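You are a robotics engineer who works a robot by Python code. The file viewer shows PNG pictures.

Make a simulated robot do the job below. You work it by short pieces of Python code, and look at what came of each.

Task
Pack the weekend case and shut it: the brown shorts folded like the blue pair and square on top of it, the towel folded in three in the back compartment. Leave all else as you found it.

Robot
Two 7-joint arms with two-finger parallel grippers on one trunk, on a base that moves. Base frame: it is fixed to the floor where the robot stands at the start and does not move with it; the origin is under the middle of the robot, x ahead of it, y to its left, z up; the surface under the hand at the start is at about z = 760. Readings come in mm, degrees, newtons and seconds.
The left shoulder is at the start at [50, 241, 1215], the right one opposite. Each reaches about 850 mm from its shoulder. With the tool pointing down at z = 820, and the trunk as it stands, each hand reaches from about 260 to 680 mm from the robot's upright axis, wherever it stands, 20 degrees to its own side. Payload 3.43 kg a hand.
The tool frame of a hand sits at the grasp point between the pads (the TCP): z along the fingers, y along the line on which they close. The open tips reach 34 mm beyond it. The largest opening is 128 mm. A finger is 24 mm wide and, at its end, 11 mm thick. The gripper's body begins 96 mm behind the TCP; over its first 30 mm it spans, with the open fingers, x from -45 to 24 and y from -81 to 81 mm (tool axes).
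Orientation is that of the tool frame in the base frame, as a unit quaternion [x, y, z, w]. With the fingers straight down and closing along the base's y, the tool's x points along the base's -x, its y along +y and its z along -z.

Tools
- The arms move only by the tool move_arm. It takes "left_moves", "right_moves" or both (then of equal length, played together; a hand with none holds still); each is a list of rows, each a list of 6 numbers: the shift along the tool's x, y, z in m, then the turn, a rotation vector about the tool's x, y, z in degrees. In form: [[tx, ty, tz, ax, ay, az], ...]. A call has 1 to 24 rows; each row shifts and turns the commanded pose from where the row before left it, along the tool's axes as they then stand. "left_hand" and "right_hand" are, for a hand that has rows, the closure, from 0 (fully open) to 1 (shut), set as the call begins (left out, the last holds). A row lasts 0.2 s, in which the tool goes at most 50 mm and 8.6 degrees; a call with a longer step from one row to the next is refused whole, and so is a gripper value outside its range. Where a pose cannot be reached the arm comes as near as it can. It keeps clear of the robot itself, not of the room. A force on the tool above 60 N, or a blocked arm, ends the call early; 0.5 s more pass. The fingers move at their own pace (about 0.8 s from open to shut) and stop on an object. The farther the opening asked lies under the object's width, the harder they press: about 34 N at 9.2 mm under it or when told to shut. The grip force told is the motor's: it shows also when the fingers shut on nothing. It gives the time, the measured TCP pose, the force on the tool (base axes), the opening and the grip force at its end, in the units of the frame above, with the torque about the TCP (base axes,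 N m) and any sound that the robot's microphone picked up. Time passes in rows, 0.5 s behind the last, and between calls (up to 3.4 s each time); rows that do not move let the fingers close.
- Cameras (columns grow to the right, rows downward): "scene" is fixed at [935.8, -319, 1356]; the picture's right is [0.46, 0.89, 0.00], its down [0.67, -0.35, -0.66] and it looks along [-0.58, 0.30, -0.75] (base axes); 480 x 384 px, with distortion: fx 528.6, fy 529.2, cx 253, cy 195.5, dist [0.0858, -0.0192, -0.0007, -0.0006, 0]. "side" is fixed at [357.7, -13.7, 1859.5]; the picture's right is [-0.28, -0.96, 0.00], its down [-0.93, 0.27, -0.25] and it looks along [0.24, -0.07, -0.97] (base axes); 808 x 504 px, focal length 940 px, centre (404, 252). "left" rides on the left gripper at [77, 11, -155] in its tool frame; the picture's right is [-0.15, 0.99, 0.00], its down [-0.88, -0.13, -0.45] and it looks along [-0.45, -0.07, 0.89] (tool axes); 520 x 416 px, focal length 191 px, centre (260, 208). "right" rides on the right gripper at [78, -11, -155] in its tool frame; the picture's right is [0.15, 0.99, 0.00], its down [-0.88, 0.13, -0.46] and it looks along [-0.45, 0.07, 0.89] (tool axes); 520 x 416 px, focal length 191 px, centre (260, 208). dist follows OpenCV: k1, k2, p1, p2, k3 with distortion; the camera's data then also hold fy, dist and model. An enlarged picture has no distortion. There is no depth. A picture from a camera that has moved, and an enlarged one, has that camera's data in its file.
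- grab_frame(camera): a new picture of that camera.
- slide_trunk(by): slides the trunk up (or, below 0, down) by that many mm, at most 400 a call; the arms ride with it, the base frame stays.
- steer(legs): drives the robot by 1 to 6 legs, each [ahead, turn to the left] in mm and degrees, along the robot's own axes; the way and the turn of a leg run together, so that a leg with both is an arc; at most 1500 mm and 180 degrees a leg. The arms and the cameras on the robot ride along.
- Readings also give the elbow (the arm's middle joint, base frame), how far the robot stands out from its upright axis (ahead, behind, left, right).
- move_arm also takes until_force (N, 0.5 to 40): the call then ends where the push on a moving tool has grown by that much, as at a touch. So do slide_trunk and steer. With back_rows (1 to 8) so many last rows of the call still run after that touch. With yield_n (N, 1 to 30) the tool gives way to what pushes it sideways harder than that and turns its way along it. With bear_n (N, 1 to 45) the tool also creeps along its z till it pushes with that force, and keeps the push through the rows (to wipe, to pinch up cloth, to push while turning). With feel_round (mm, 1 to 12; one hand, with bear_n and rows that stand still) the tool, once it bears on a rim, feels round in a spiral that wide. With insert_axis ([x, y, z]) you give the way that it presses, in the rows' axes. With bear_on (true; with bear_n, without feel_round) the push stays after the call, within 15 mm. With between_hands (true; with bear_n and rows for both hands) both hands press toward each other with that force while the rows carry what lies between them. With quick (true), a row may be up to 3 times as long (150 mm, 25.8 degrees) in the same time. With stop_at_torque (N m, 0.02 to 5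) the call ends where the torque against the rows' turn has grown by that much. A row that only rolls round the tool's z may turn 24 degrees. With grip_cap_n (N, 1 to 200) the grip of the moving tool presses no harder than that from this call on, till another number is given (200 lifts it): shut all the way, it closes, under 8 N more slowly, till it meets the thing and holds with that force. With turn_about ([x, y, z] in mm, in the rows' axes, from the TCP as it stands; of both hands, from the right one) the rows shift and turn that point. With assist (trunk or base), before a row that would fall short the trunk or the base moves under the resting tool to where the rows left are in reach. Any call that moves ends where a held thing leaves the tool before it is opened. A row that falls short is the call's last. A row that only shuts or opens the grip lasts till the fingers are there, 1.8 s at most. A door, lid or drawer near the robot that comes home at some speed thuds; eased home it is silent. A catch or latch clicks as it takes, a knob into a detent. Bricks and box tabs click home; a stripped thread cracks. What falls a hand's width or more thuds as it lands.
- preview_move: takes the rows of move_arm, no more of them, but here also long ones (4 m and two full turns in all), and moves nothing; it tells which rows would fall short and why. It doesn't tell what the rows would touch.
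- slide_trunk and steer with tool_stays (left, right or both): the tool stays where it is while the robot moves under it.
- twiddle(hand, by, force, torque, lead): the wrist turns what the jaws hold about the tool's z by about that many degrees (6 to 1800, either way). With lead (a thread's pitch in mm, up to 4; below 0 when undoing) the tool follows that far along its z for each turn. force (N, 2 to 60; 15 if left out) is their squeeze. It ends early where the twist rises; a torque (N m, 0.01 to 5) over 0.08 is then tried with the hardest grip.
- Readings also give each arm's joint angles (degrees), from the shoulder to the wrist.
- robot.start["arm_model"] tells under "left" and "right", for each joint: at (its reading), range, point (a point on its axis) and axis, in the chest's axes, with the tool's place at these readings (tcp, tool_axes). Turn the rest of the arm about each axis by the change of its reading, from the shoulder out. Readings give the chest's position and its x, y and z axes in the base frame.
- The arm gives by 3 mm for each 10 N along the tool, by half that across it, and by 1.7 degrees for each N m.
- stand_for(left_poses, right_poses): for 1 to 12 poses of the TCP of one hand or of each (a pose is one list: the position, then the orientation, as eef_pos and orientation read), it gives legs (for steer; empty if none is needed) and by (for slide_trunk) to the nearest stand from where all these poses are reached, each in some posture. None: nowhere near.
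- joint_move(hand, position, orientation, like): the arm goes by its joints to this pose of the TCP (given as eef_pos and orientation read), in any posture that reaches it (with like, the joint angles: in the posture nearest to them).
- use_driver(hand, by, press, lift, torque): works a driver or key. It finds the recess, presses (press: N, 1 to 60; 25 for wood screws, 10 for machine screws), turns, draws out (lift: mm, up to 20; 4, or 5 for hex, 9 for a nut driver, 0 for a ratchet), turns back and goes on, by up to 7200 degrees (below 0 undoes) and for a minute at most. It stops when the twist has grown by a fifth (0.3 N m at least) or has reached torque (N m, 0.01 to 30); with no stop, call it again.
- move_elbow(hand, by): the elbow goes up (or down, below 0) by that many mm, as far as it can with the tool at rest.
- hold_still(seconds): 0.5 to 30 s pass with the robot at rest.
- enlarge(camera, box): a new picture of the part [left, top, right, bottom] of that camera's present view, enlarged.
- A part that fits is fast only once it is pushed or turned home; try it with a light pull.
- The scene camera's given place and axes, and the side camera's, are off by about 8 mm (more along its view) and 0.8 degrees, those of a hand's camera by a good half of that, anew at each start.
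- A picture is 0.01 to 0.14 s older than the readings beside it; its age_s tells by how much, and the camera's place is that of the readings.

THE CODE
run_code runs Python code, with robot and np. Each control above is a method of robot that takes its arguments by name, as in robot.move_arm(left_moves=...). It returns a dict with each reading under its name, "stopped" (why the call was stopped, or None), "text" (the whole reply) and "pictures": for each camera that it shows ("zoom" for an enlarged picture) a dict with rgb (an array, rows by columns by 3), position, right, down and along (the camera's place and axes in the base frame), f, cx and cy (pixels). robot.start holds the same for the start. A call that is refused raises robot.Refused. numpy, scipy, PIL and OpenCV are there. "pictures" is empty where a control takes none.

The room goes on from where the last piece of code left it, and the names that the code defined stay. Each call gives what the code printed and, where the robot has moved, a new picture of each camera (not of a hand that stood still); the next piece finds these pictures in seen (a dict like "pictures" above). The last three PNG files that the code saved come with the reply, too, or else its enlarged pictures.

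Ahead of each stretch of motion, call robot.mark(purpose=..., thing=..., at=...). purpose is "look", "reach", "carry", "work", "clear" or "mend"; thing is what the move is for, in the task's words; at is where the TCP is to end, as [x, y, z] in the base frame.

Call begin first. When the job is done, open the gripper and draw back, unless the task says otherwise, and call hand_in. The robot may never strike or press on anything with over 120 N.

Request:
begin()

```text
The code runs in /workdir/runs/start0.
t: 0.0
left_eef_pos: [433.9, 76.9, 904.2]
left_orientation: [-0.001, 1.0, 0.0, 0.001]
left_contact_force: [0.0, 0.0, 0.0]
left_moment: [0.0, 0.0, 0.0]
left_grip_width: 127.9
left_gripper_force: 0.0
left_joint angles: [72.2, 25.6, -81.8, 99.7, -105.8, 93.0, -107.4]
left_elbow: [325.0, 357.0, 1130.0]
right_eef_pos: [471.9, -226.5, 872.8]
right_orientation: [0.0, 1.0, 0.0, 0.0]
right_contact_force: [0.0, 0.0, 0.0]
right_moment: [0.0, 0.0, 0.0]
right_grip_width: 127.9
right_gripper_force: 0.0
right_joint angles: [35.9, 25.4, -29.2, 96.7, 40.6, -115.2, 32.6]
right_elbow: [231.0, -365.0, 995.0]
trunk travel left (down, up): [-386.0, 15.0]
robot x, y, heading: [-0.7, 2.4, 0.0]
stands out: [520.0, 280.0, 420.0, 440.0]
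chest position: [-0.0, -0.0, 1215.1]
chest axes: [[1.0, 0.0, 0.0], [0.0, 1.0, 0.0], [0.0, 0.0, 1.0]]
at 0 s; pictures: scene, right, left, side
```

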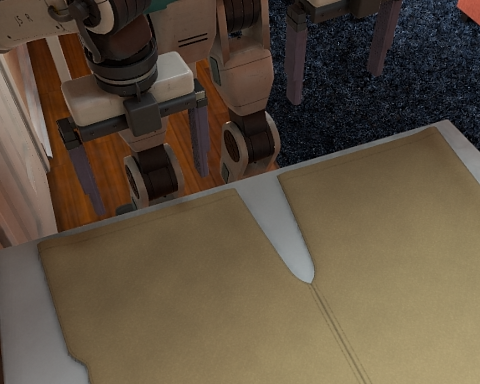

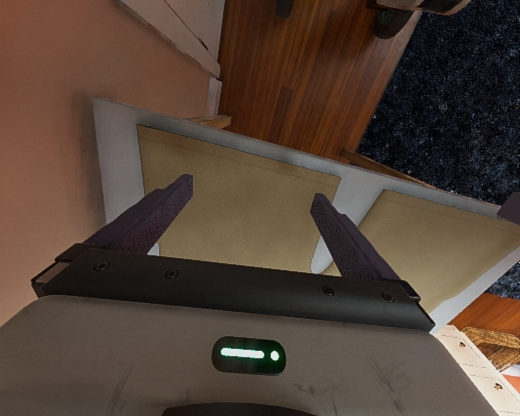

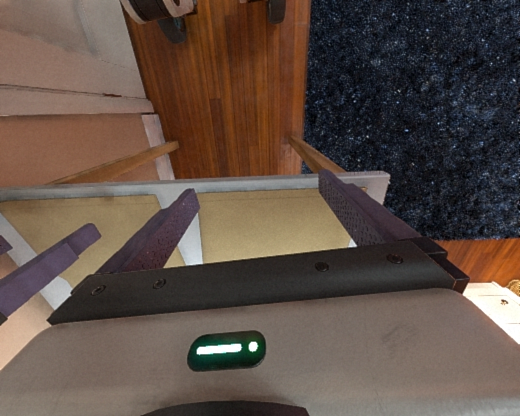

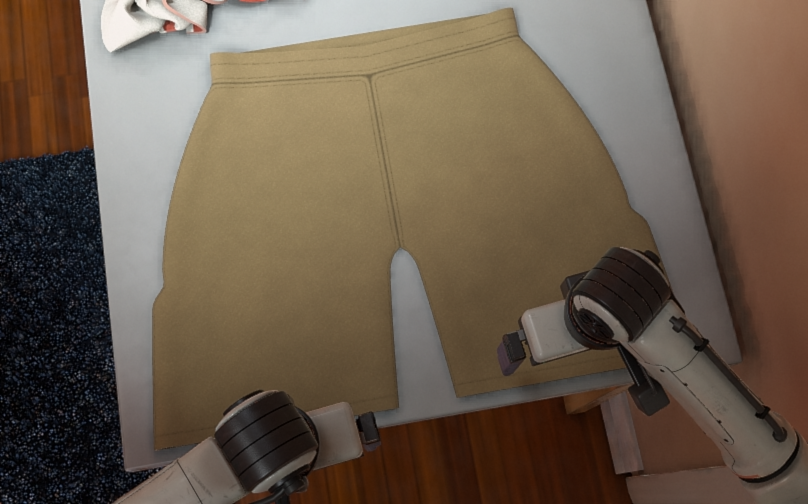

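```python
import numpy as np, cv2
from PIL import Image
s=robot.start
print(s.keys())
for k,v in s['pictures'].items():
    print(k,{a:(b if a!='rgb' else b.shape) for a,b in v.items()})
print(s['arm_model'])
print(s['text'])
for k in ['left','right','side']:
    im=Image.fromarray(s['pictures'][k]['rgb']); im=im.resize((im.width*2,im.height*2),Image.LANCZOS); im.save(f'{k}0.png')
```

```text
dict_keys(['stopped', 'text', 't', 'left_eef_pos', 'left_orientation', 'left_contact_force', 'left_moment', 'left_grip_width', 'left_gripper_force', 'left_joint angles', 'left_elbow', 'right_eef_pos', 'right_orientation', 'right_contact_force', 'right_moment', 'right_grip_width', 'right_gripper_force', 'right_joint angles', 'right_elbow', 'trunk travel left (down, up)', 'robot x, y, heading', 'stands out', 'chest position', 'chest axes', 'pictures', 'arm_model'])
scene {'position': array([ 935.8, -319. , 1356. ]), 'right': array([0.4593, 0.8883, 0.    ]), 'down': array([ 0.6691, -0.3459, -0.6577]), 'along': array([-0.5842,  0.3021, -0.7533]), 'f': 528.6, 'cx': 253.0, 'cy': 195.5, 'fy': 529.2, 'dist': array([ 0.0858, -0.0192, -0.0007, -0.0006,  0.    ]), 'model': 'radial', 'age_s': 0.091, 'rgb': (384, 480, 3)}
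right {'position': array([ 393.7, -237.8, 1029.2]), 'right': array([-1.449e-01,  9.895e-01,  4.000e-04]), 'down': array([0.8812, 0.1288, 0.4547]), 'along': array([ 0.4499,  0.0662, -0.8906]), 'f': 191.0, 'cx': 260.0, 'cy': 208.0, 'age_s': 0.115, 'rgb': (416, 520, 3)}
left {'position': array([ 357.2,   87.8, 1059.5]), 'right': array([0.1467, 0.9892, 0.0013]), 'down': array([ 0.8805, -0.1312,  0.4554]), 'along': array([ 0.4507, -0.0657, -0.8903]), 'f': 191.0, 'cx': 260.0, 'cy': 208.0, 'age_s': 0.107, 'rgb': (416, 520, 3)}
side {'position': array([ 357.7,  -13.7, 1859.5]), 'right': array([-0.2775, -0.9607,  0.    ]), 'down': array([-0.9301,  0.2686, -0.2506]), 'along': array([ 0.2408, -0.0695, -0.9681]), 'f': 940.5, 'cx': 404.0, 'cy': 252.0, 'age_s': 0.104, 'rgb': (504, 808, 3)}
{'left': {'at': [72.23, 25.56, -81.75, 99.66, -105.77, 93.01, -107.4], 'range': [[-66.0, 170.0], [-23.0, 147.0], [-147.0, 147.0], [2.0, 144.0], [-164.0, 164.0], [-115.0, 115.0], [-172.0, 172.0]], 'point': [[50.0, 176.8, 0.0], [50.0, 241.2, 0.0], [129.9, 281.3, -25.6], [325.3, 357.0, -85.2], [372.6, 271.1, -85.6], [433.7, 76.8, -74.9], [433.8, 76.8, -129.9]], 'axis': [[0.0, -1.0, 0.0], [0.3053, 0.0, 0.9523], [-0.8591, -0.4314, 0.2754], [-0.2432, -0.1294, -0.9613], [-0.2998, 0.9525, -0.0524], [0.9538, 0.3003, 0.001], [-0.0009, -0.0005, 1.0]], 'slides': [False, False, False, False, False, False, False], 'tcp': [433.9, 76.9, -310.9], 'tool_axes': [[-1.0, -0.0013, -0.0009], [-0.0013, 1.0, 0.0005], [0.0009, 0.0005, -1.0]]}, 'right': {'at': [35.86, 25.38, -29.18, 96.71, 40.55, -115.18, 32.6], 'range': [[-66.0, 170.0], [-23.0, 147.0], [-147.0, 147.0], [2.0, 144.0], [-164.0, 164.0], [-115.0, 115.0], [-172.0, 172.0]], 'point': [[50.0, -176.7, 0.0], [50.0, -241.1, 0.0], [99.2, -281.0, -68.1], [230.7, -365.2, -220.2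], [316.3, -325.9, -193.1], [471.9, -226.4, -106.3], [471.9, -226.4, -161.3]], 'axis': [[0.0, -1.0, 0.0], [-0.8105, 0.0, -0.5857], [0.5292, -0.4286, -0.7323], [0.176, -0.7888, 0.5889], [0.7625, 0.4876, 0.4253], [0.5385, -0.8426, 0.0006], [0.0001, -0.0006, -1.0]], 'slides': [False, False, False, False, False, False, False], 'tcp': [471.9, -226.5, -342.3], 'tool_axes': [[-1.0, 0.0004, -0.0001], [0.0004, 1.0, -0.0006], [0.0001, -0.0006, -1.0]]}}
t: 0.0
left_eef_pos: [433.9, 76.9, 904.2]
left_orientation: [-0.001, 1.0, 0.0, 0.001]
left_contact_force: [0.0, 0.0, 0.0]
left_moment: [0.0, 0.0, 0.0]
left_grip_width: 127.9
left_gripper_force: 0.0
left_joint angles: [72.2, 25.6, -81.8, 99.7, -105.8, 93.0, -107.4]
left_elbow: [325.0, 357.0, 1130.0]
right_eef_pos: [471.9, -226.5, 872.8]
right_orientation: [0.0, 1.0, 0.0, 0.0]
right_contact_force: [0.0, 0.0, 0.0]
right_moment: [0.0, 0.0, 0.0]
right_grip_width: 127.9
right_gripper_force: 0.0
right_joint angles: [35.9, 25.4, -29.2, 96.7, 40.6, -115.2, 32.6]
right_elbow: [231.0, -365.0, 995.0]
trunk travel left (down, up): [-386.0, 15.0]
robot x, y, heading: [-0.7, 2.4, 0.0]
stands out: [520.0, 280.0, 420.0, 440.0]
chest position: [-0.0, -0.0, 1215.1]
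chest axes: [[1.0, 0.0, 0.0], [0.0, 1.0, 0.0], [0.0, 0.0, 1.0]]
at 0 s; pictures: left0.png, right0.png, side0.png
```

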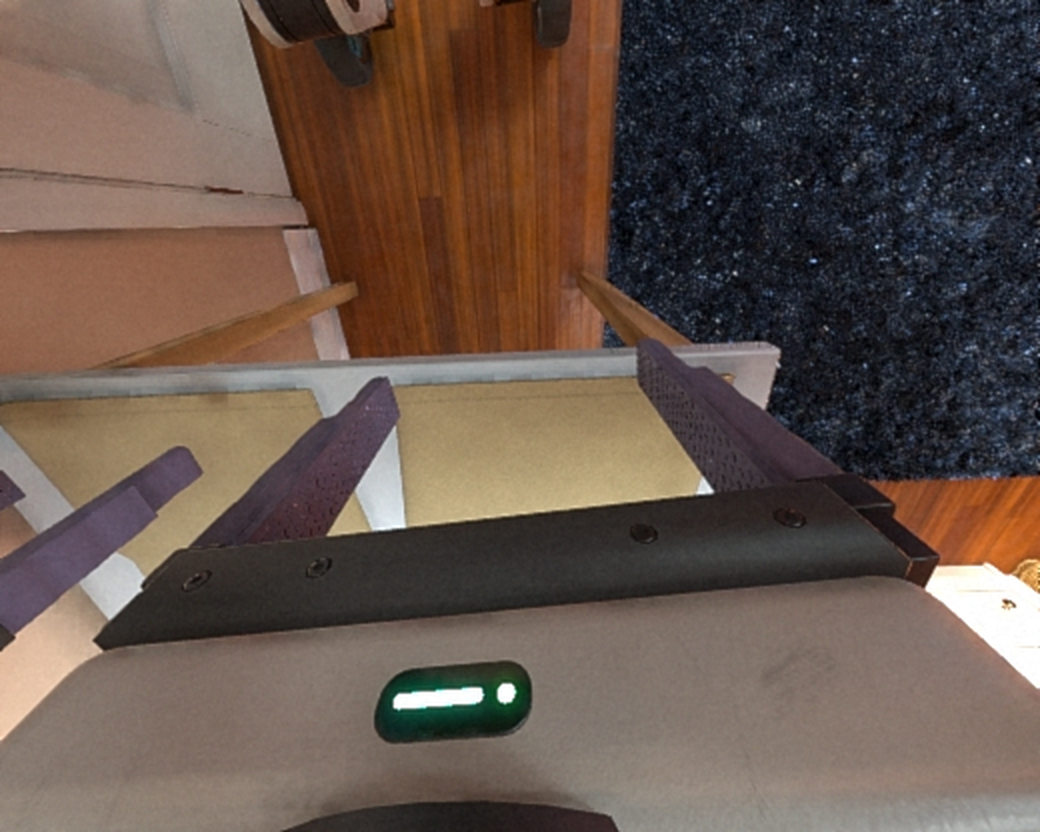

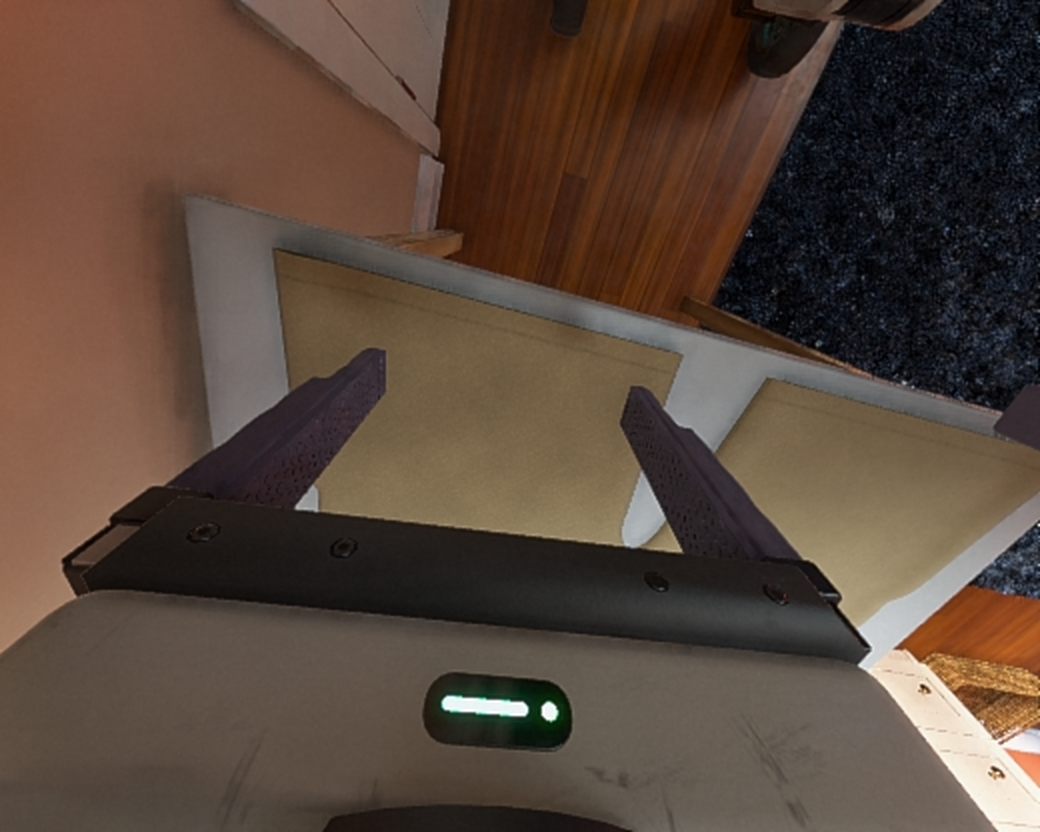

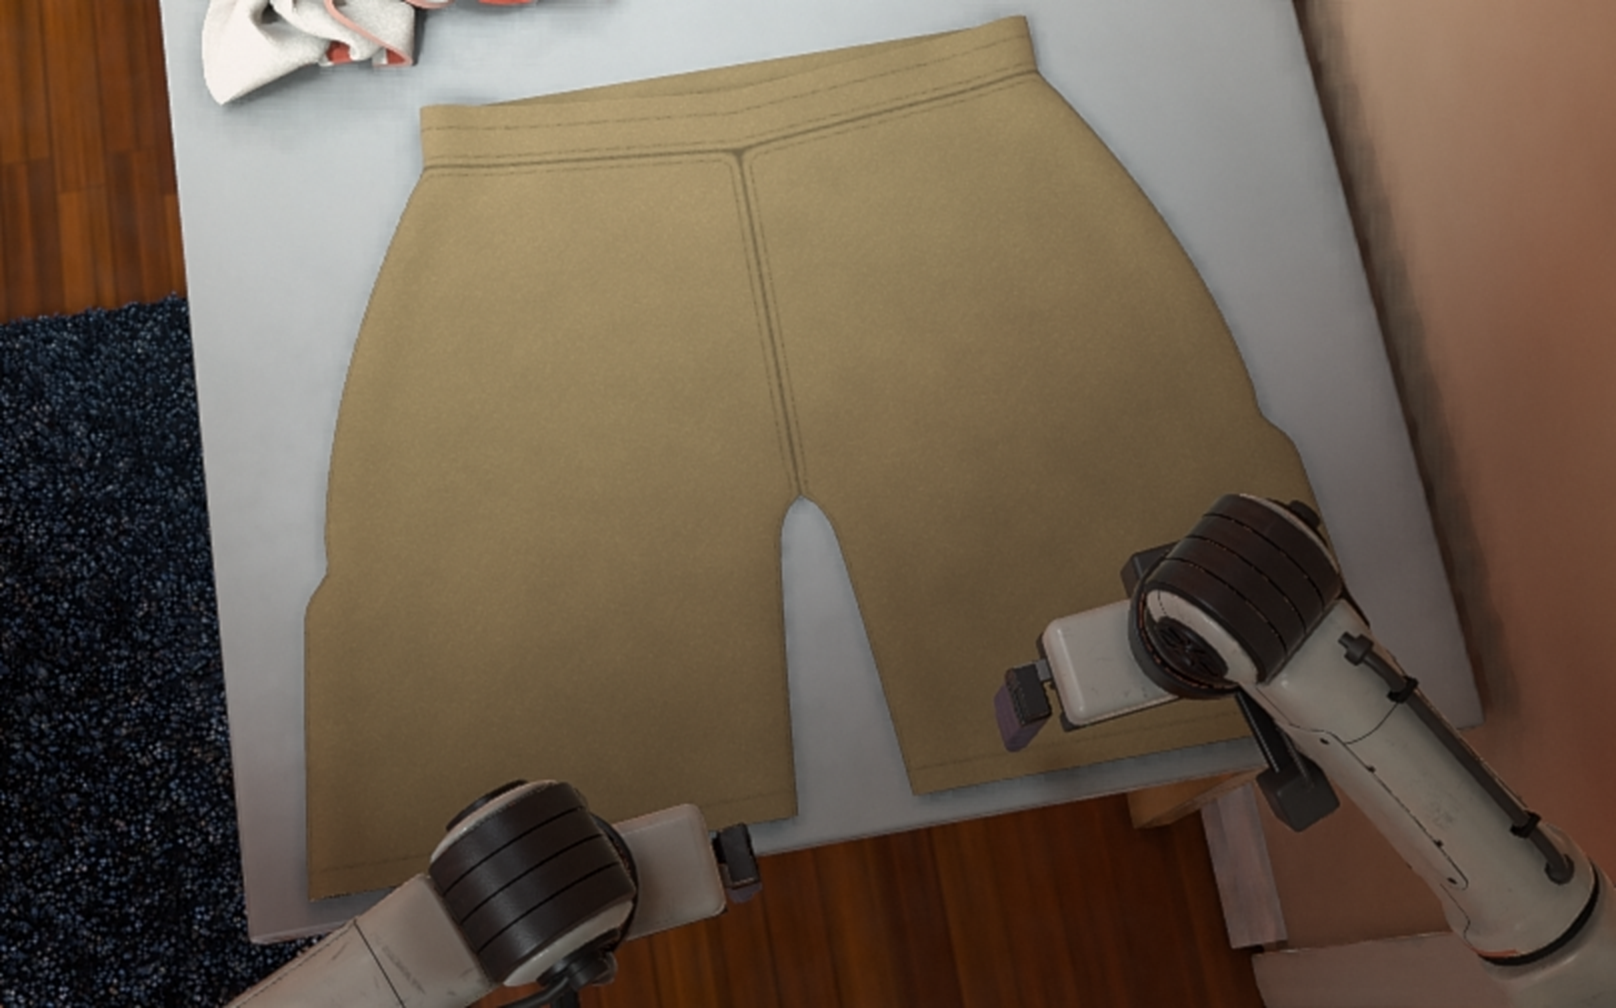

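```python
from scipy.spatial.transform import Rotation as R
from PIL import ImageDraw
def ray(c,u,v):
    fy=c.get('fy',c['f'])
    if 'dist' in c and c['dist'] is not None:
        K=np.array([[c['f'],0,c['cx']],[0,fy,c['cy']],[0,0,1.]])
        p=cv2.undistortPoints(np.array([[[u,v]]],float),K,np.array(c['dist'],float))[0,0]
        x,y=p
    else:
        x=(u-c['cx'])/c['f']; y=(v-c['cy'])/fy
    d=x*np.array(c['right'])+y*np.array(c['down'])+np.array(c['along'])
    return d/np.linalg.norm(d)
def hit(c,u,v,z):
    d=ray(c,u,v); p=np.array(c['position']); return p+d*(z-p[2])/d[2]
def proj(c,P):
    P=np.asarray(P,float); q=P-np.array(c['position'])
    x=q@np.array(c['right']); y=q@np.array(c['down']); z=q@np.array(c['along'])
    zz=np.where(z>1e-3,z,1e-3)
    x=x/zz;y=y/zz
    if 'dist' in c and c['dist'] is not None:
        k1,k2,p1,p2,k3=c['dist']; r2=x*x+y*y; rad=1+k1*r2+k2*r2**2+k3*r2**3
        x,y=x*rad+2*p1*x*y+p2*(r2+2*x*x), y*rad+p1*(r2+2*y*y)+2*p2*x*y
        x=np.where(r2<1.5,x,1e3)
    u=x*c['f']+c['cx']; v=y*c.get('fy',c['f'])+c['cy']
    u=np.where(z>1e-3,u,-1e4)
    return np.stack([u,v],-1)
def ortho(c,z,x0,x1,y0,y1,s=1.0,grid=50,name=None):
    # image: up=+x, left=+y
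    xs=np.arange(x1,x0,-1/s); ys=np.arange(y1,y0,-1/s)
    X,Y=np.meshgrid(xs,ys,indexing='ij')
    uv=proj(c,np.stack([X,Y,np.full_like(X,z)],-1)).astype(np.float32)
    im=cv2.remap(c['rgb'],uv[...,0],uv[...,1],cv2.INTER_CUBIC)
    raw=im.copy()
    if grid:
        I=Image.fromarray(im); d=ImageDraw.Draw(I,'RGBA')
        for x in range(int(np.ceil(x0/grid)*grid),int(x1)+1,grid):
            r=(x1-x)*s; d.line([(0,r),(I.width,r)],fill=(0,255,255,70)); d.text((2,r-11),str(x),fill=(255,255,0,255))
        for y in range(int(np.ceil(y0/grid)*grid),int(y1)+1,grid):
            cc=(y1-y)*s; d.line([(cc,0),(cc,I.height)],fill=(0,255,255,70)); d.text((cc+2,2),str(y),fill=(255,255,0,255))
        im=np.array(I)
    if name: Image.fromarray(im).save(name)
    return raw
def tri(obs):
    A=np.zeros((3,3)); b=np.zeros(3)
    for c,u,v in obs:
        d=ray(c,u,v); M=np.eye(3)-np.outer(d,d); A+=M; b+=M@np.array(c['position'])
    p=np.linalg.solve(A,b)
    res=[np.linalg.norm(np.cross(p-np.array(c['position']),ray(c,u,v))) for c,u,v in obs]
    return p,res
def save(c,name,k=2,box=None):
    im=Image.fromarray(c['rgb'])
    if box: im=im.crop(box)
    im.resize((int(im.width*k),int(im.height*k)),Image.LANCZOS).save(name)
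P0=s['pictures']
ortho(P0['side'],762,300,1050,-500,450,1.3,name='o_side.png')
ortho(P0['scene'],762,300,1050,-500,450,1.3,name='o_scene.png')
print(tri([(P0['side'],400,247),(P0['scene'],312,283),]))
print(tri([(P0['side'],398,408),(P0['scene'],278,175),(P0['right'],384,189)]))
print(tri([(P0['side'],457,397),(P0['scene'],235,188),(P0['right'],341,177),(P0['left'],155,195)]))
print(tri([(P0['side'],155,449),(P0['scene'],435,126)]))
```

```text
(array([641.14873026, -85.56394565, 760.33213308]), [np.float64(4.924401222856356), np.float64(4.924401222856317)])
(array([461.33363571, -35.13321286, 766.12538316]), [np.float64(8.055107775095758), np.float64(5.282484215237565), np.float64(10.208267598167234)])
(array([ 454.39309969, -104.23376707,  765.79478474]), [np.float64(7.9218616619730895), np.float64(4.520694253292451), np.float64(9.029482518178627), np.float64(1.7516172737750637)])
(array([486.32831619, 244.71487033, 773.96047279]), [np.float64(2.439165806733579), np.float64(2.4391658067337074)])
at 0 s; pictures: o_side.png, o_scene.png
```

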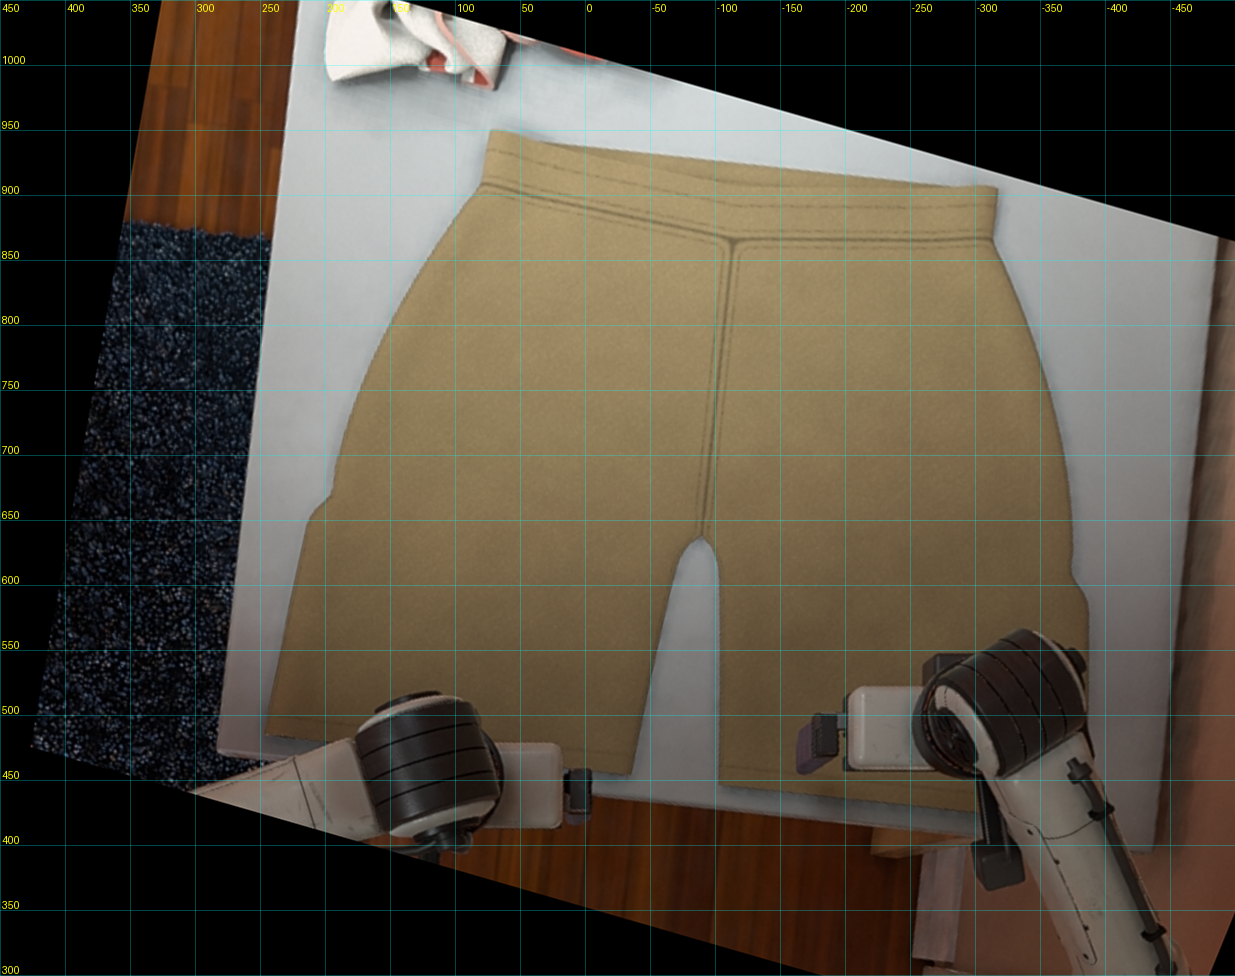

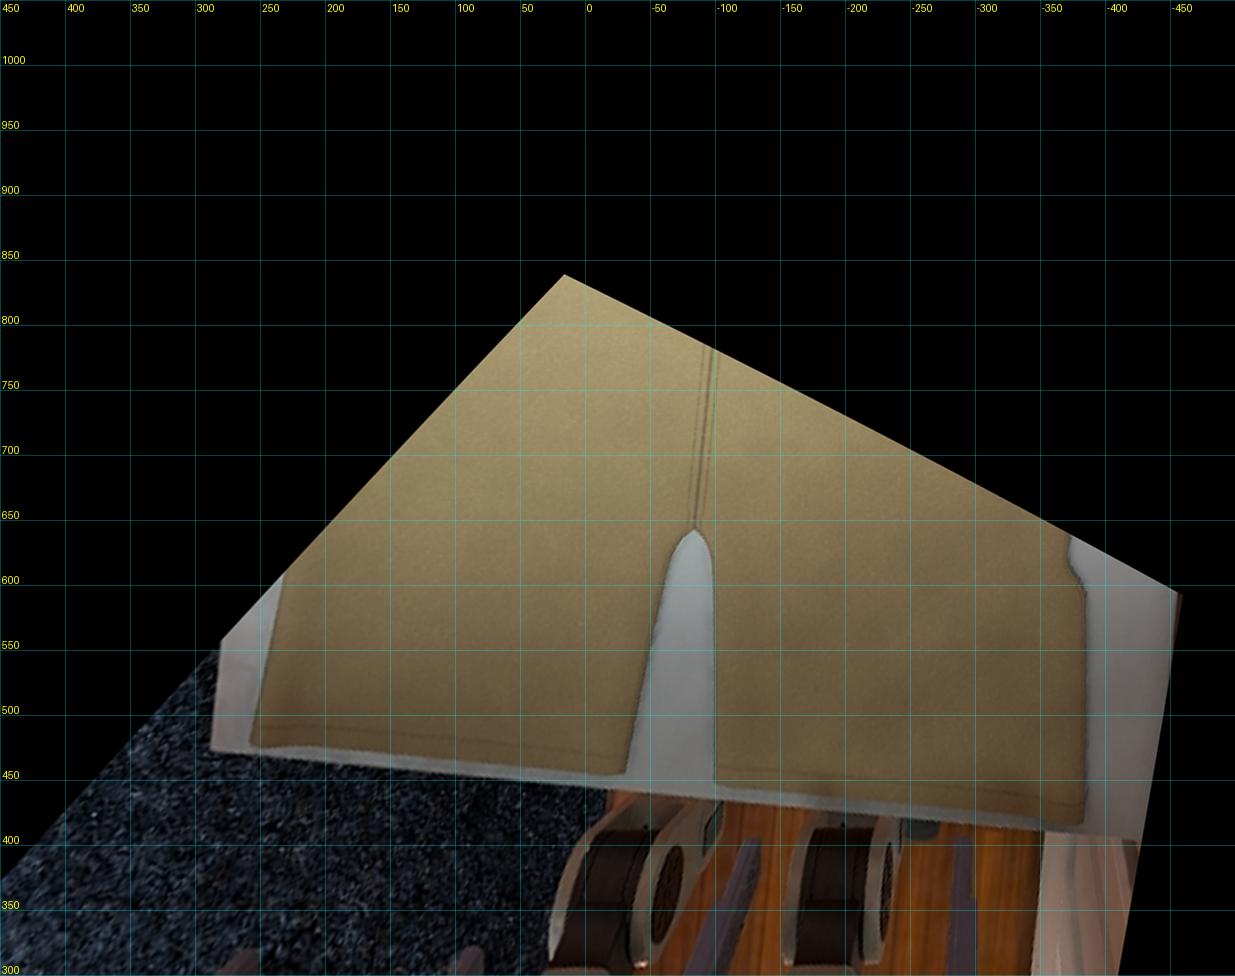

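```python
a=robot.enlarge(camera='scene',box=[360,0,480,96])
b=robot.enlarge(camera='side',box=[80,0,320,100])
c=robot.enlarge(camera='right',box=[420,290,520,400])
for n,r in zip('abc',[a,b,c]):
    Image.fromarray(r['pictures']['zoom']['rgb']).save(f'z{n}.png')
print(hit(P0['scene'],470,15,0),hit(P0['scene'],470,15,400))
for u,v in [(440,330),(460,326),(500,380),(490,345)]:
    print(hit(P0['right'],u,v,0),hit(P0['right'],u,v,600))
```

```text
[-645.98528929 1647.89825055    0.        ] [-179.38195911 1067.69227694  400.        ]
[1897.22023024 1617.1069805     0.        ] [1020.70241238  535.73874468  600.        ]
[1817.01983329 1758.7135681     0.        ] [987.25700782 594.79193882 600.        ]
[2666.47023318 2814.78933815    0.        ] [1341.49730284 1035.1997512   600.        ]
[2049.76794698 2226.0688005     0.        ] [1084.31830824  789.68978738  600.        ]
at 0 s; pictures: za.png, zb.png, zc.png
```

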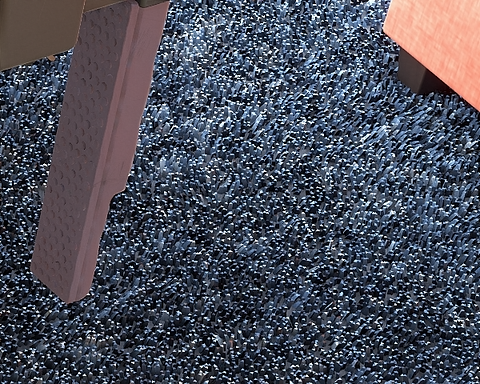

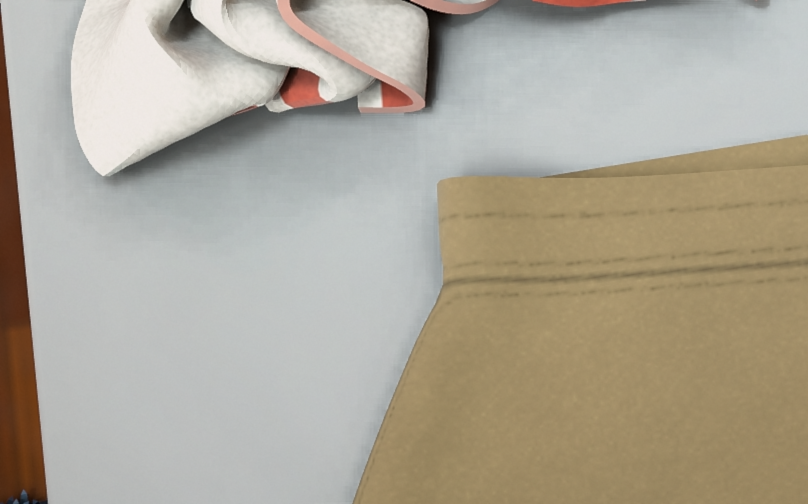

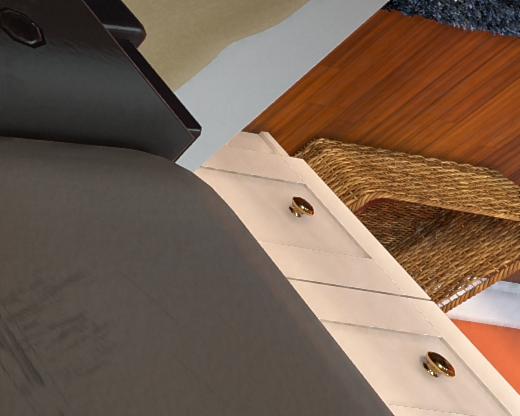

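```python
from scipy.spatial.transform import Slerp
ST=dict(s)
LOG=[]
def upd(r):
    for k,v in r.items():
        if k not in('pictures',): ST[k]=v
    LOG.append(r); return r
def pose(h): return np.array(ST[h+'_eef_pos'],float), R.from_quat(ST[h+'_orientation'])
RD=R.from_quat([0,1,0,0])
def ori(yaw=0,pitch=0,roll=0):
    # fingers down; pitch>0: fingers lean toward heading yaw; roll>0: fingers lean to the left of it
    return R.from_euler('z',yaw,degrees=True)*R.from_euler('y',-pitch,degrees=True)*R.from_euler('x',roll,degrees=True)*RD
def rows_from(poses,p0,R0):
    rows=[]
    for p,Rr in poses:
        t=R0.inv().apply(np.asarray(p,float)-p0)/1000; a=(R0.inv()*Rr).as_rotvec(degrees=True)
        rows.append([float(x) for x in list(t)+list(a)]); p0=np.asarray(p,float); R0=Rr
    return rows
def nsteps(a,b,v=45,w=8):
    return max(1,int(np.ceil(max(np.linalg.norm(np.asarray(b[0],float)-a[0])/v,np.degrees((a[1].inv()*b[1]).magnitude())/w))))
def seg(a,b,n):
    sl=Slerp([0,1],R.concatenate([a[1],b[1]]))
    pa=np.asarray(a[0],float);pb=np.asarray(b[0],float)
    return [(pa+(pb-pa)*t,sl(t)) for t in np.arange(1,n+1)/n]
def plan(L=None,Rt=None,v=45,w=8,start=None):
    W={h:x for h,x in(('left',L),('right',Rt)) if x is not None}
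    cur={h:(start[h] if start and h in start else pose(h)) for h in W}; st0=dict(cur); out={h:[] for h in W}
    m=len(next(iter(W.values())))
    for i in range(m):
        vi=v[i] if hasattr(v,'__len__') else v
        tg={h:(np.asarray(W[h][i][0],float),W[h][i][1] if W[h][i][1] is not None else cur[h][1]) for h in W}
        n=max(nsteps(cur[h],tg[h],vi,w) for h in W)
        for h in W: out[h]+=seg(cur[h],tg[h],n); cur[h]=tg[h]
    return {h+'_moves':rows_from(out[h],*st0[h]) for h in W}
def brief(r):
    o=[f"t={r.get('t')} stopped={r.get('stopped')}"]
    for h in('left','right'):
        if h+'_eef_pos' in r:
            o.append(f"{h}: p={r[h+'_eef_pos']} q={r[h+'_orientation']} F={r[h+'_contact_force']} w={r[h+'_grip_width']} g={r[h+'_gripper_force']} el={r.get(h+'_elbow')} j={r.get(h+'_joint angles')}")
    o.append(f"base={r.get('robot x, y, heading')} chest={r.get('chest position')} out={r.get('stands out')}")
    known=('t:','left_','right_','trunk travel','robot x','stands out','chest')
    o+= [l for l in r['text'].split('\n') if not l.startswith(known)]
    print('\n'.join(o))
def run(pl,quiet=False,**kw):
    n=len(next(iter(pl.values()))); r=None
    k=int(np.ceil(n/24)); sz=int(np.ceil(n/k))
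    for i in range(0,n,sz):
        r=upd(robot.move_arm(**{a:b[i:i+sz] for a,b in pl.items()},**kw))
        if r['stopped']: break
    if not quiet: brief(r)
    return r
def prev(pl):
    n=len(next(iter(pl.values())))
    if n>24:
        # merge pairs
        k=int(np.ceil(n/24)); new={}
        for a,b in pl.items():
            p=np.zeros(3);Rr=R.identity();ps=[]
            for i,row in enumerate(b):
                p=p+Rr.apply(np.array(row[:3])*1000);Rr=Rr*R.from_rotvec(row[3:],degrees=True)
                if (i+1)%k==0 or i==n-1: ps.append((p,Rr))
            new[a]=rows_from(ps,np.zeros(3),R.identity())
        pl=new
    r=robot.preview_move(**pl); print(r['text']); return r
pl=plan(L=[([560,160,1230],ori(8,55))])
print(len(pl['left_moves'])); r=prev(pl); print(r.keys())
```

```text
8
every row is in reach
dict_keys(['stopped', 'text', 'every row is in reach', 'pictures'])
at 0 s; pictures: scene, side
```

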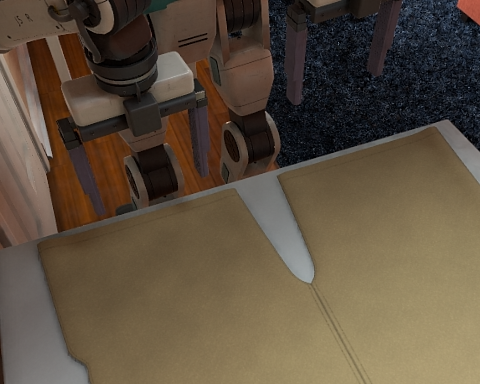

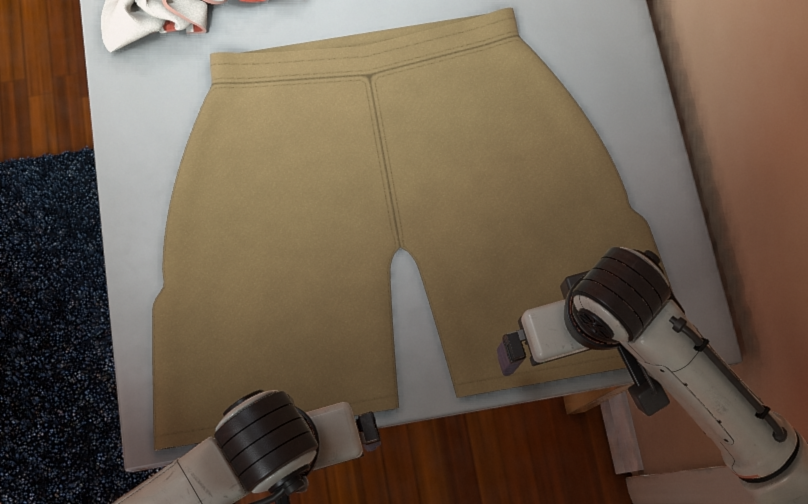

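```python
robot.mark(purpose='look',thing='weekend case and blue pair',at=[600,160,1260])
r=run(plan(L=[([600,160,1260],ori(10,55))]))
c=robot.grab_frame(camera='left')['pictures']['left']; L1=c; save(c,'l1.png',2.5)
```

```text
t=2.9 stopped=None
left: p=[600.9, 159.5, 1259.0] q=[-0.078, 0.884, 0.04, 0.458] F=[-2.8, -1.6, 1.0] w=127.9 g=0.0 el=[313.0, 389.0, 1288.0] j=[104.3, 32.0, -74.4, 100.9, -127.6, 96.3, -109.9]
right: p=[471.9, -226.5, 872.8] q=[0.0, 1.0, 0.0, 0.0] F=[0.1, 0.0, 0.0] w=127.9 g=0.1 el=[231.0, -365.0, 995.0] j=[35.9, 25.4, -29.2, 96.7, 40.6, -115.2, 32.6]
base=[-0.7, 2.4, 0.0] chest=[-0.0, -0.0, 1215.1] out=[650.0, 280.0, 450.0, 440.0]
left joints allow a turn about the tool's z of: [70.0, -310.0]
at 3 s; pictures: scene, left, side, l1.png
```

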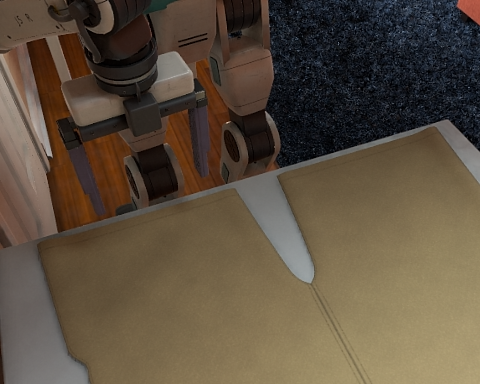

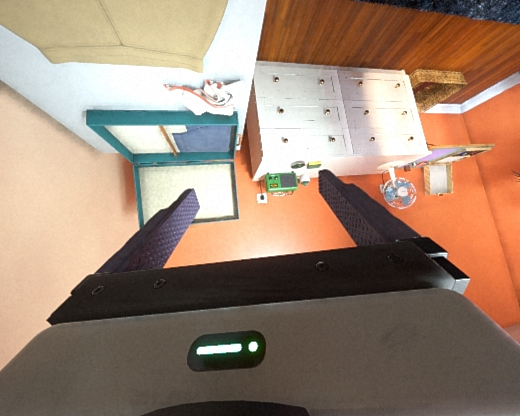

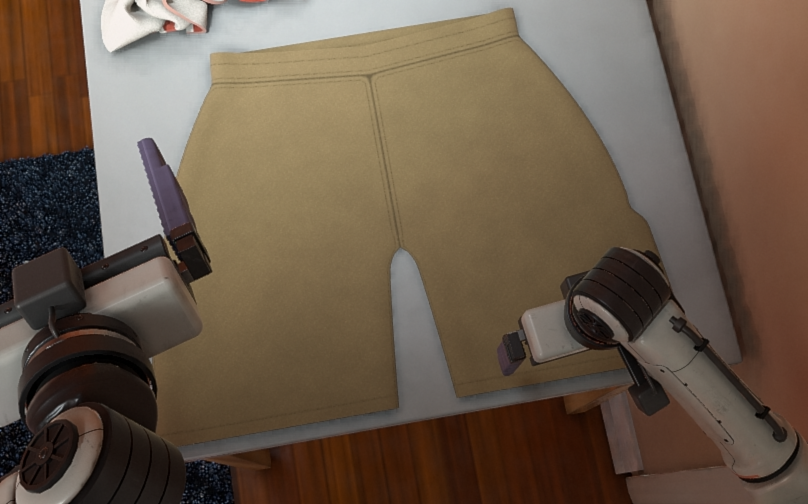

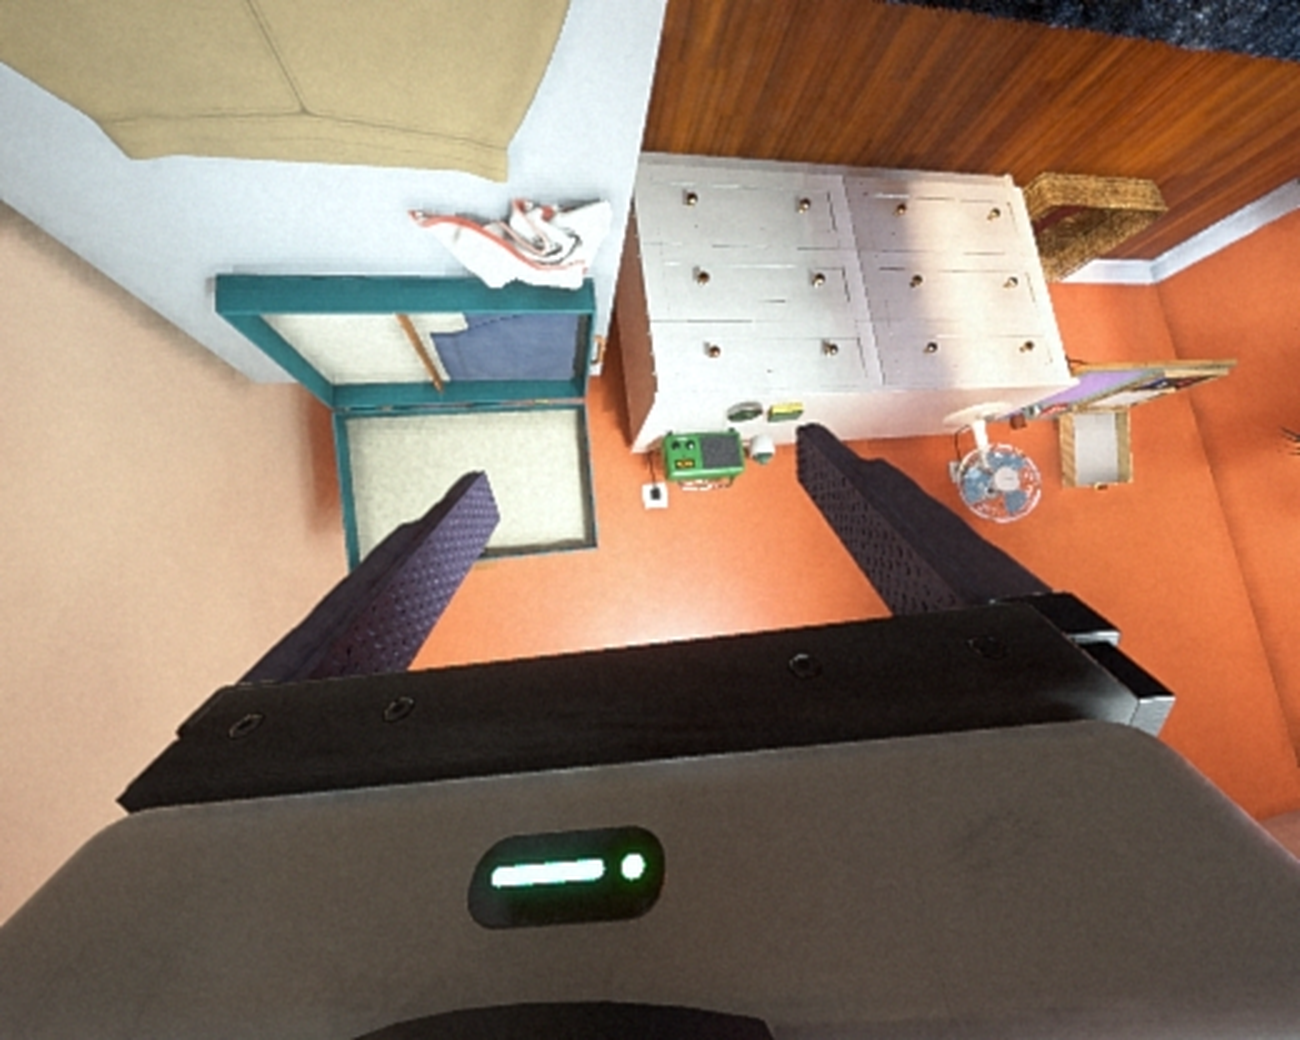

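```python
def zoom(cam,box,name,flip=False,k=2):
    z=robot.enlarge(camera=cam,box=box)['pictures']['zoom']
    im=Image.fromarray(z['rgb'])
    if flip: im=im.rotate(180)
    if k!=1: im=im.resize((int(im.width*k),int(im.height*k)),Image.LANCZOS)
    im.save(name); return z
Z1=zoom('left',[75,70,260,230],'z1.png',True,2.4)
Z2=zoom('left',[150,72,255,165],'z2.png',True,2.4)
ortho(L1,762,700,2100,-700,700,0.8,grid=100,name='o_l1.png');
```

```text
at 3 s; pictures: z1.png, z2.png, o_l1.png
```

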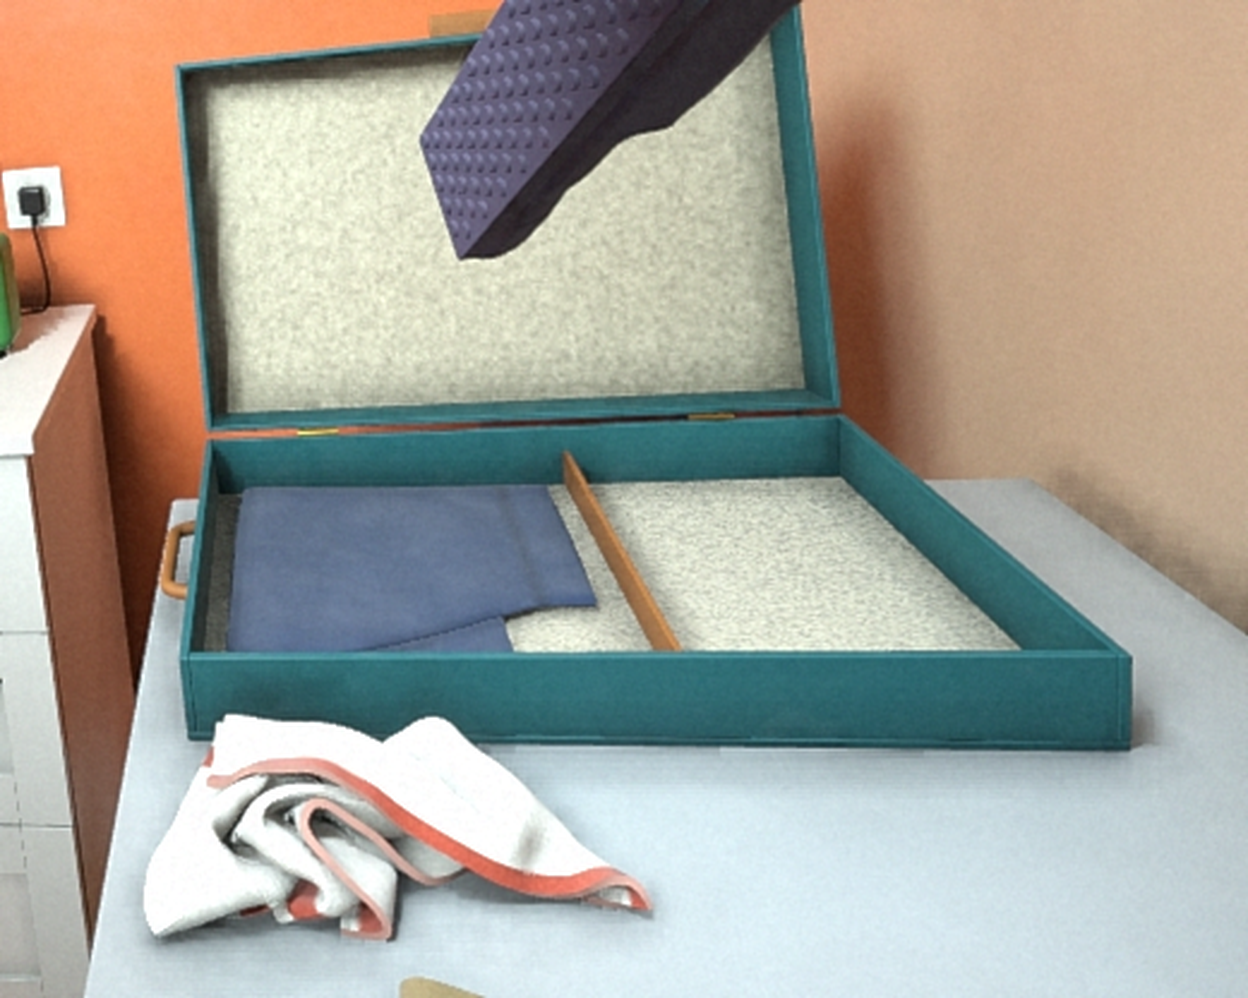

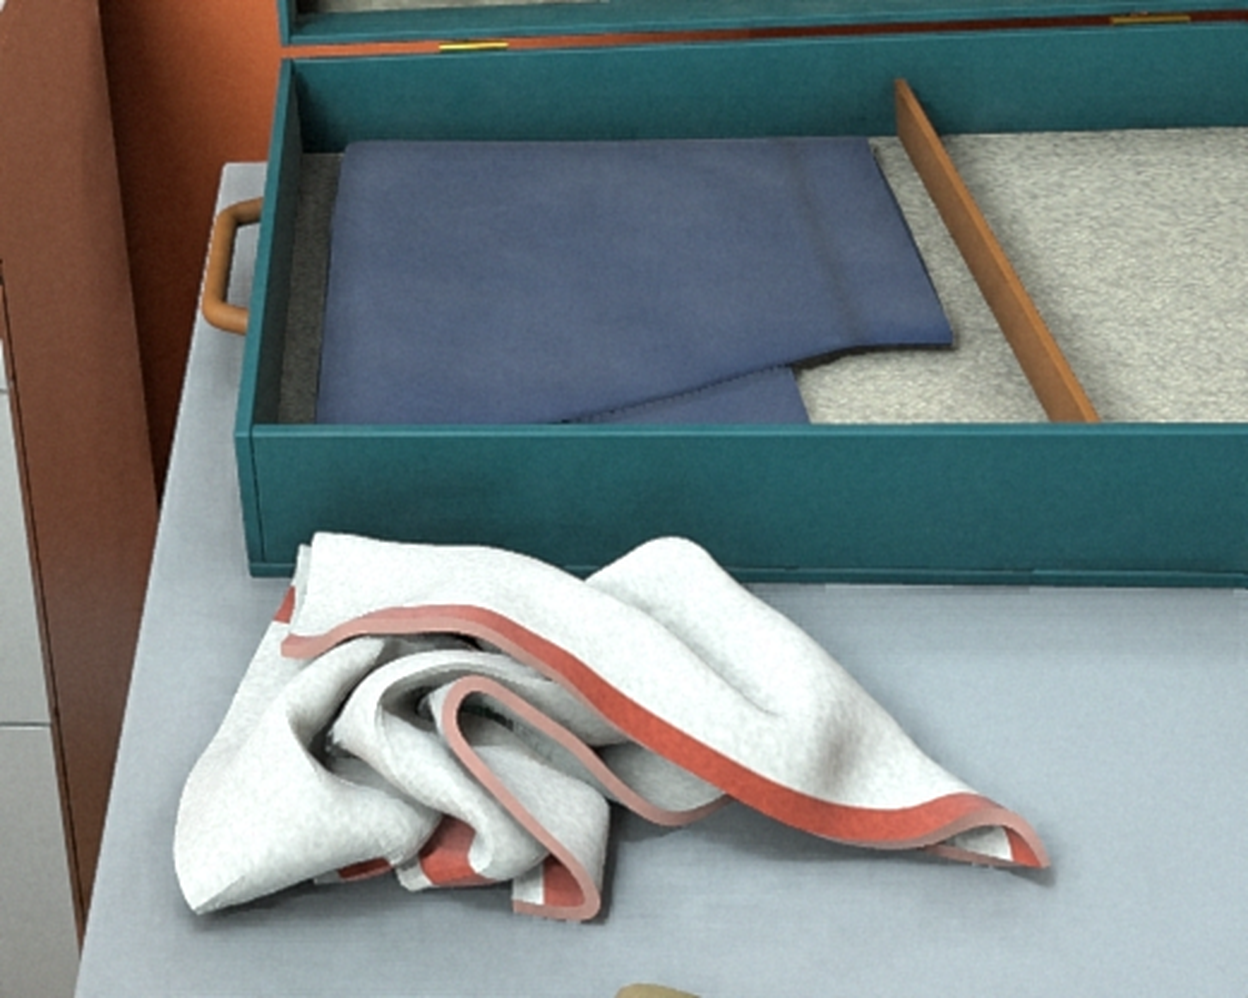

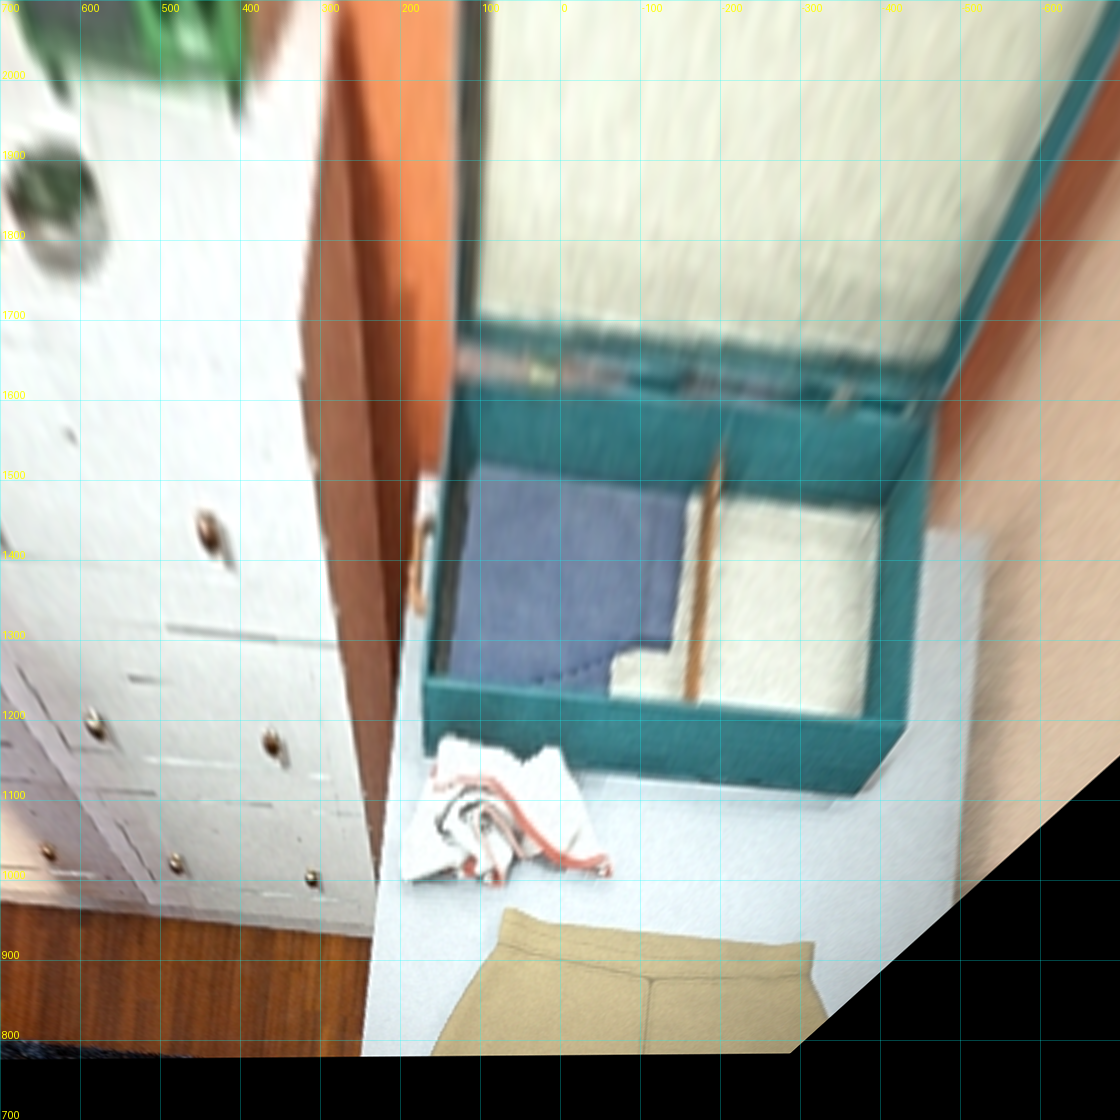

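```python
def zpix(u,v,flip=True,k=2.4,W=520,H=416):
    u=(u+.5)/k-.5;v=(v+.5)/k-.5
    return (W-1-u,H-1-v) if flip else (u,v)
print({a:b for a,b in Z1.items() if a!='rgb'},Z1['rgb'].shape)
for n,(u,v),z in [('case near-left bottom',(188,738),760),('near-right bottom',(1131,748),760),('table far left',(172,500),760),('table far right',(1030,479),760),('in far right floor',(842,477),768),('in far left floor',(220,494),768)]:
    print(n,hit(Z1,*zpix(u,v),z).round())
for z in (815,825,835):
  print(z,[hit(Z1,*zpix(u,v),z).round().tolist() for u,v in [(181,654),(1131,655),(845,416),(207,440)]])
print('dresser',[hit(L1,u/2.5,v/2.5,0).round().tolist() for u,v in[(640,152),(1010,176),(1030,175),(1155,180),(880,2),(1299,58)]])
print('table legs',hit(P0['left'],293,138,0),hit(P0['right'],343,152,0),hit(P0['left'],176,145,0),hit(P0['right'],229,121,0))
print('wheels',tri([(P0['left'],176,43),(P0['right'],283,17)]),tri([(P0['left'],276,23),(P0['right'],383,38)]))
a=zoom('scene',[100,80,300,240],'za.png',k=2)
ortho(L1,0,500,2500,-200,2400,0.4,grid=200,name='o_floor.png');
```

```text
{'position': array([ 430.8,  140.5, 1285.2]), 'right': array([-0.0877,  0.9889,  0.1201]), 'down': array([ 0.1569, -0.1053,  0.982 ]), 'along': array([ 0.9837,  0.105 , -0.146 ]), 'f': 496.7, 'cx': 500.5, 'cy': 358.8, 'age_s': 0.1} (416, 520, 3)
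case near-left bottom [1163.  172.  760.]
near-right bottom [1110. -372.  760.]
table far left [1512.  177.  760.]
table far right [1436. -537.  760.]
in far right floor [1447. -395.  768.]
in far left floor [1501.  131.  768.]
815 [[1172.0, 171.0, 815.0], [1116.0, -376.0, 815.0], [1464.0, -408.0, 815.0], [1518.0, 138.0, 815.0]]
825 [[1157.0, 170.0, 825.0], [1101.0, -365.0, 825.0], [1442.0, -396.0, 825.0], [1495.0, 138.0, 825.0]]
835 [[1141.0, 170.0, 835.0], [1087.0, -354.0, 835.0], [1420.0, -385.0, 835.0], [1472.0, 138.0, 835.0]]
dresser [[1658.0, 375.0, 0.0], [1786.0, 1701.0, 0.0], [1785.0, 1778.0, 0.0], [1825.0, 2334.0, 0.0], [1290.0, 916.0, 0.0], [1413.0, 2277.0, 0.0]]
table legs [510.91594106 241.45873672   0.        ] [522.95622575 223.07316045   0.        ] [ 454.65004217 -377.75847319    0.        ] [ 461.23348992 -381.30523012    0.        ]
wheels (array([  82.31158883, -199.29224026,  105.58031535]), [np.float64(3.139691943157834), np.float64(3.1396919431578802)]) (array([ 74.85712282, 194.41691102,  78.71114732]), [np.float64(4.69890415733063), np.float64(4.698904157330618)])
at 3 s; pictures: za.png, o_floor.png
```

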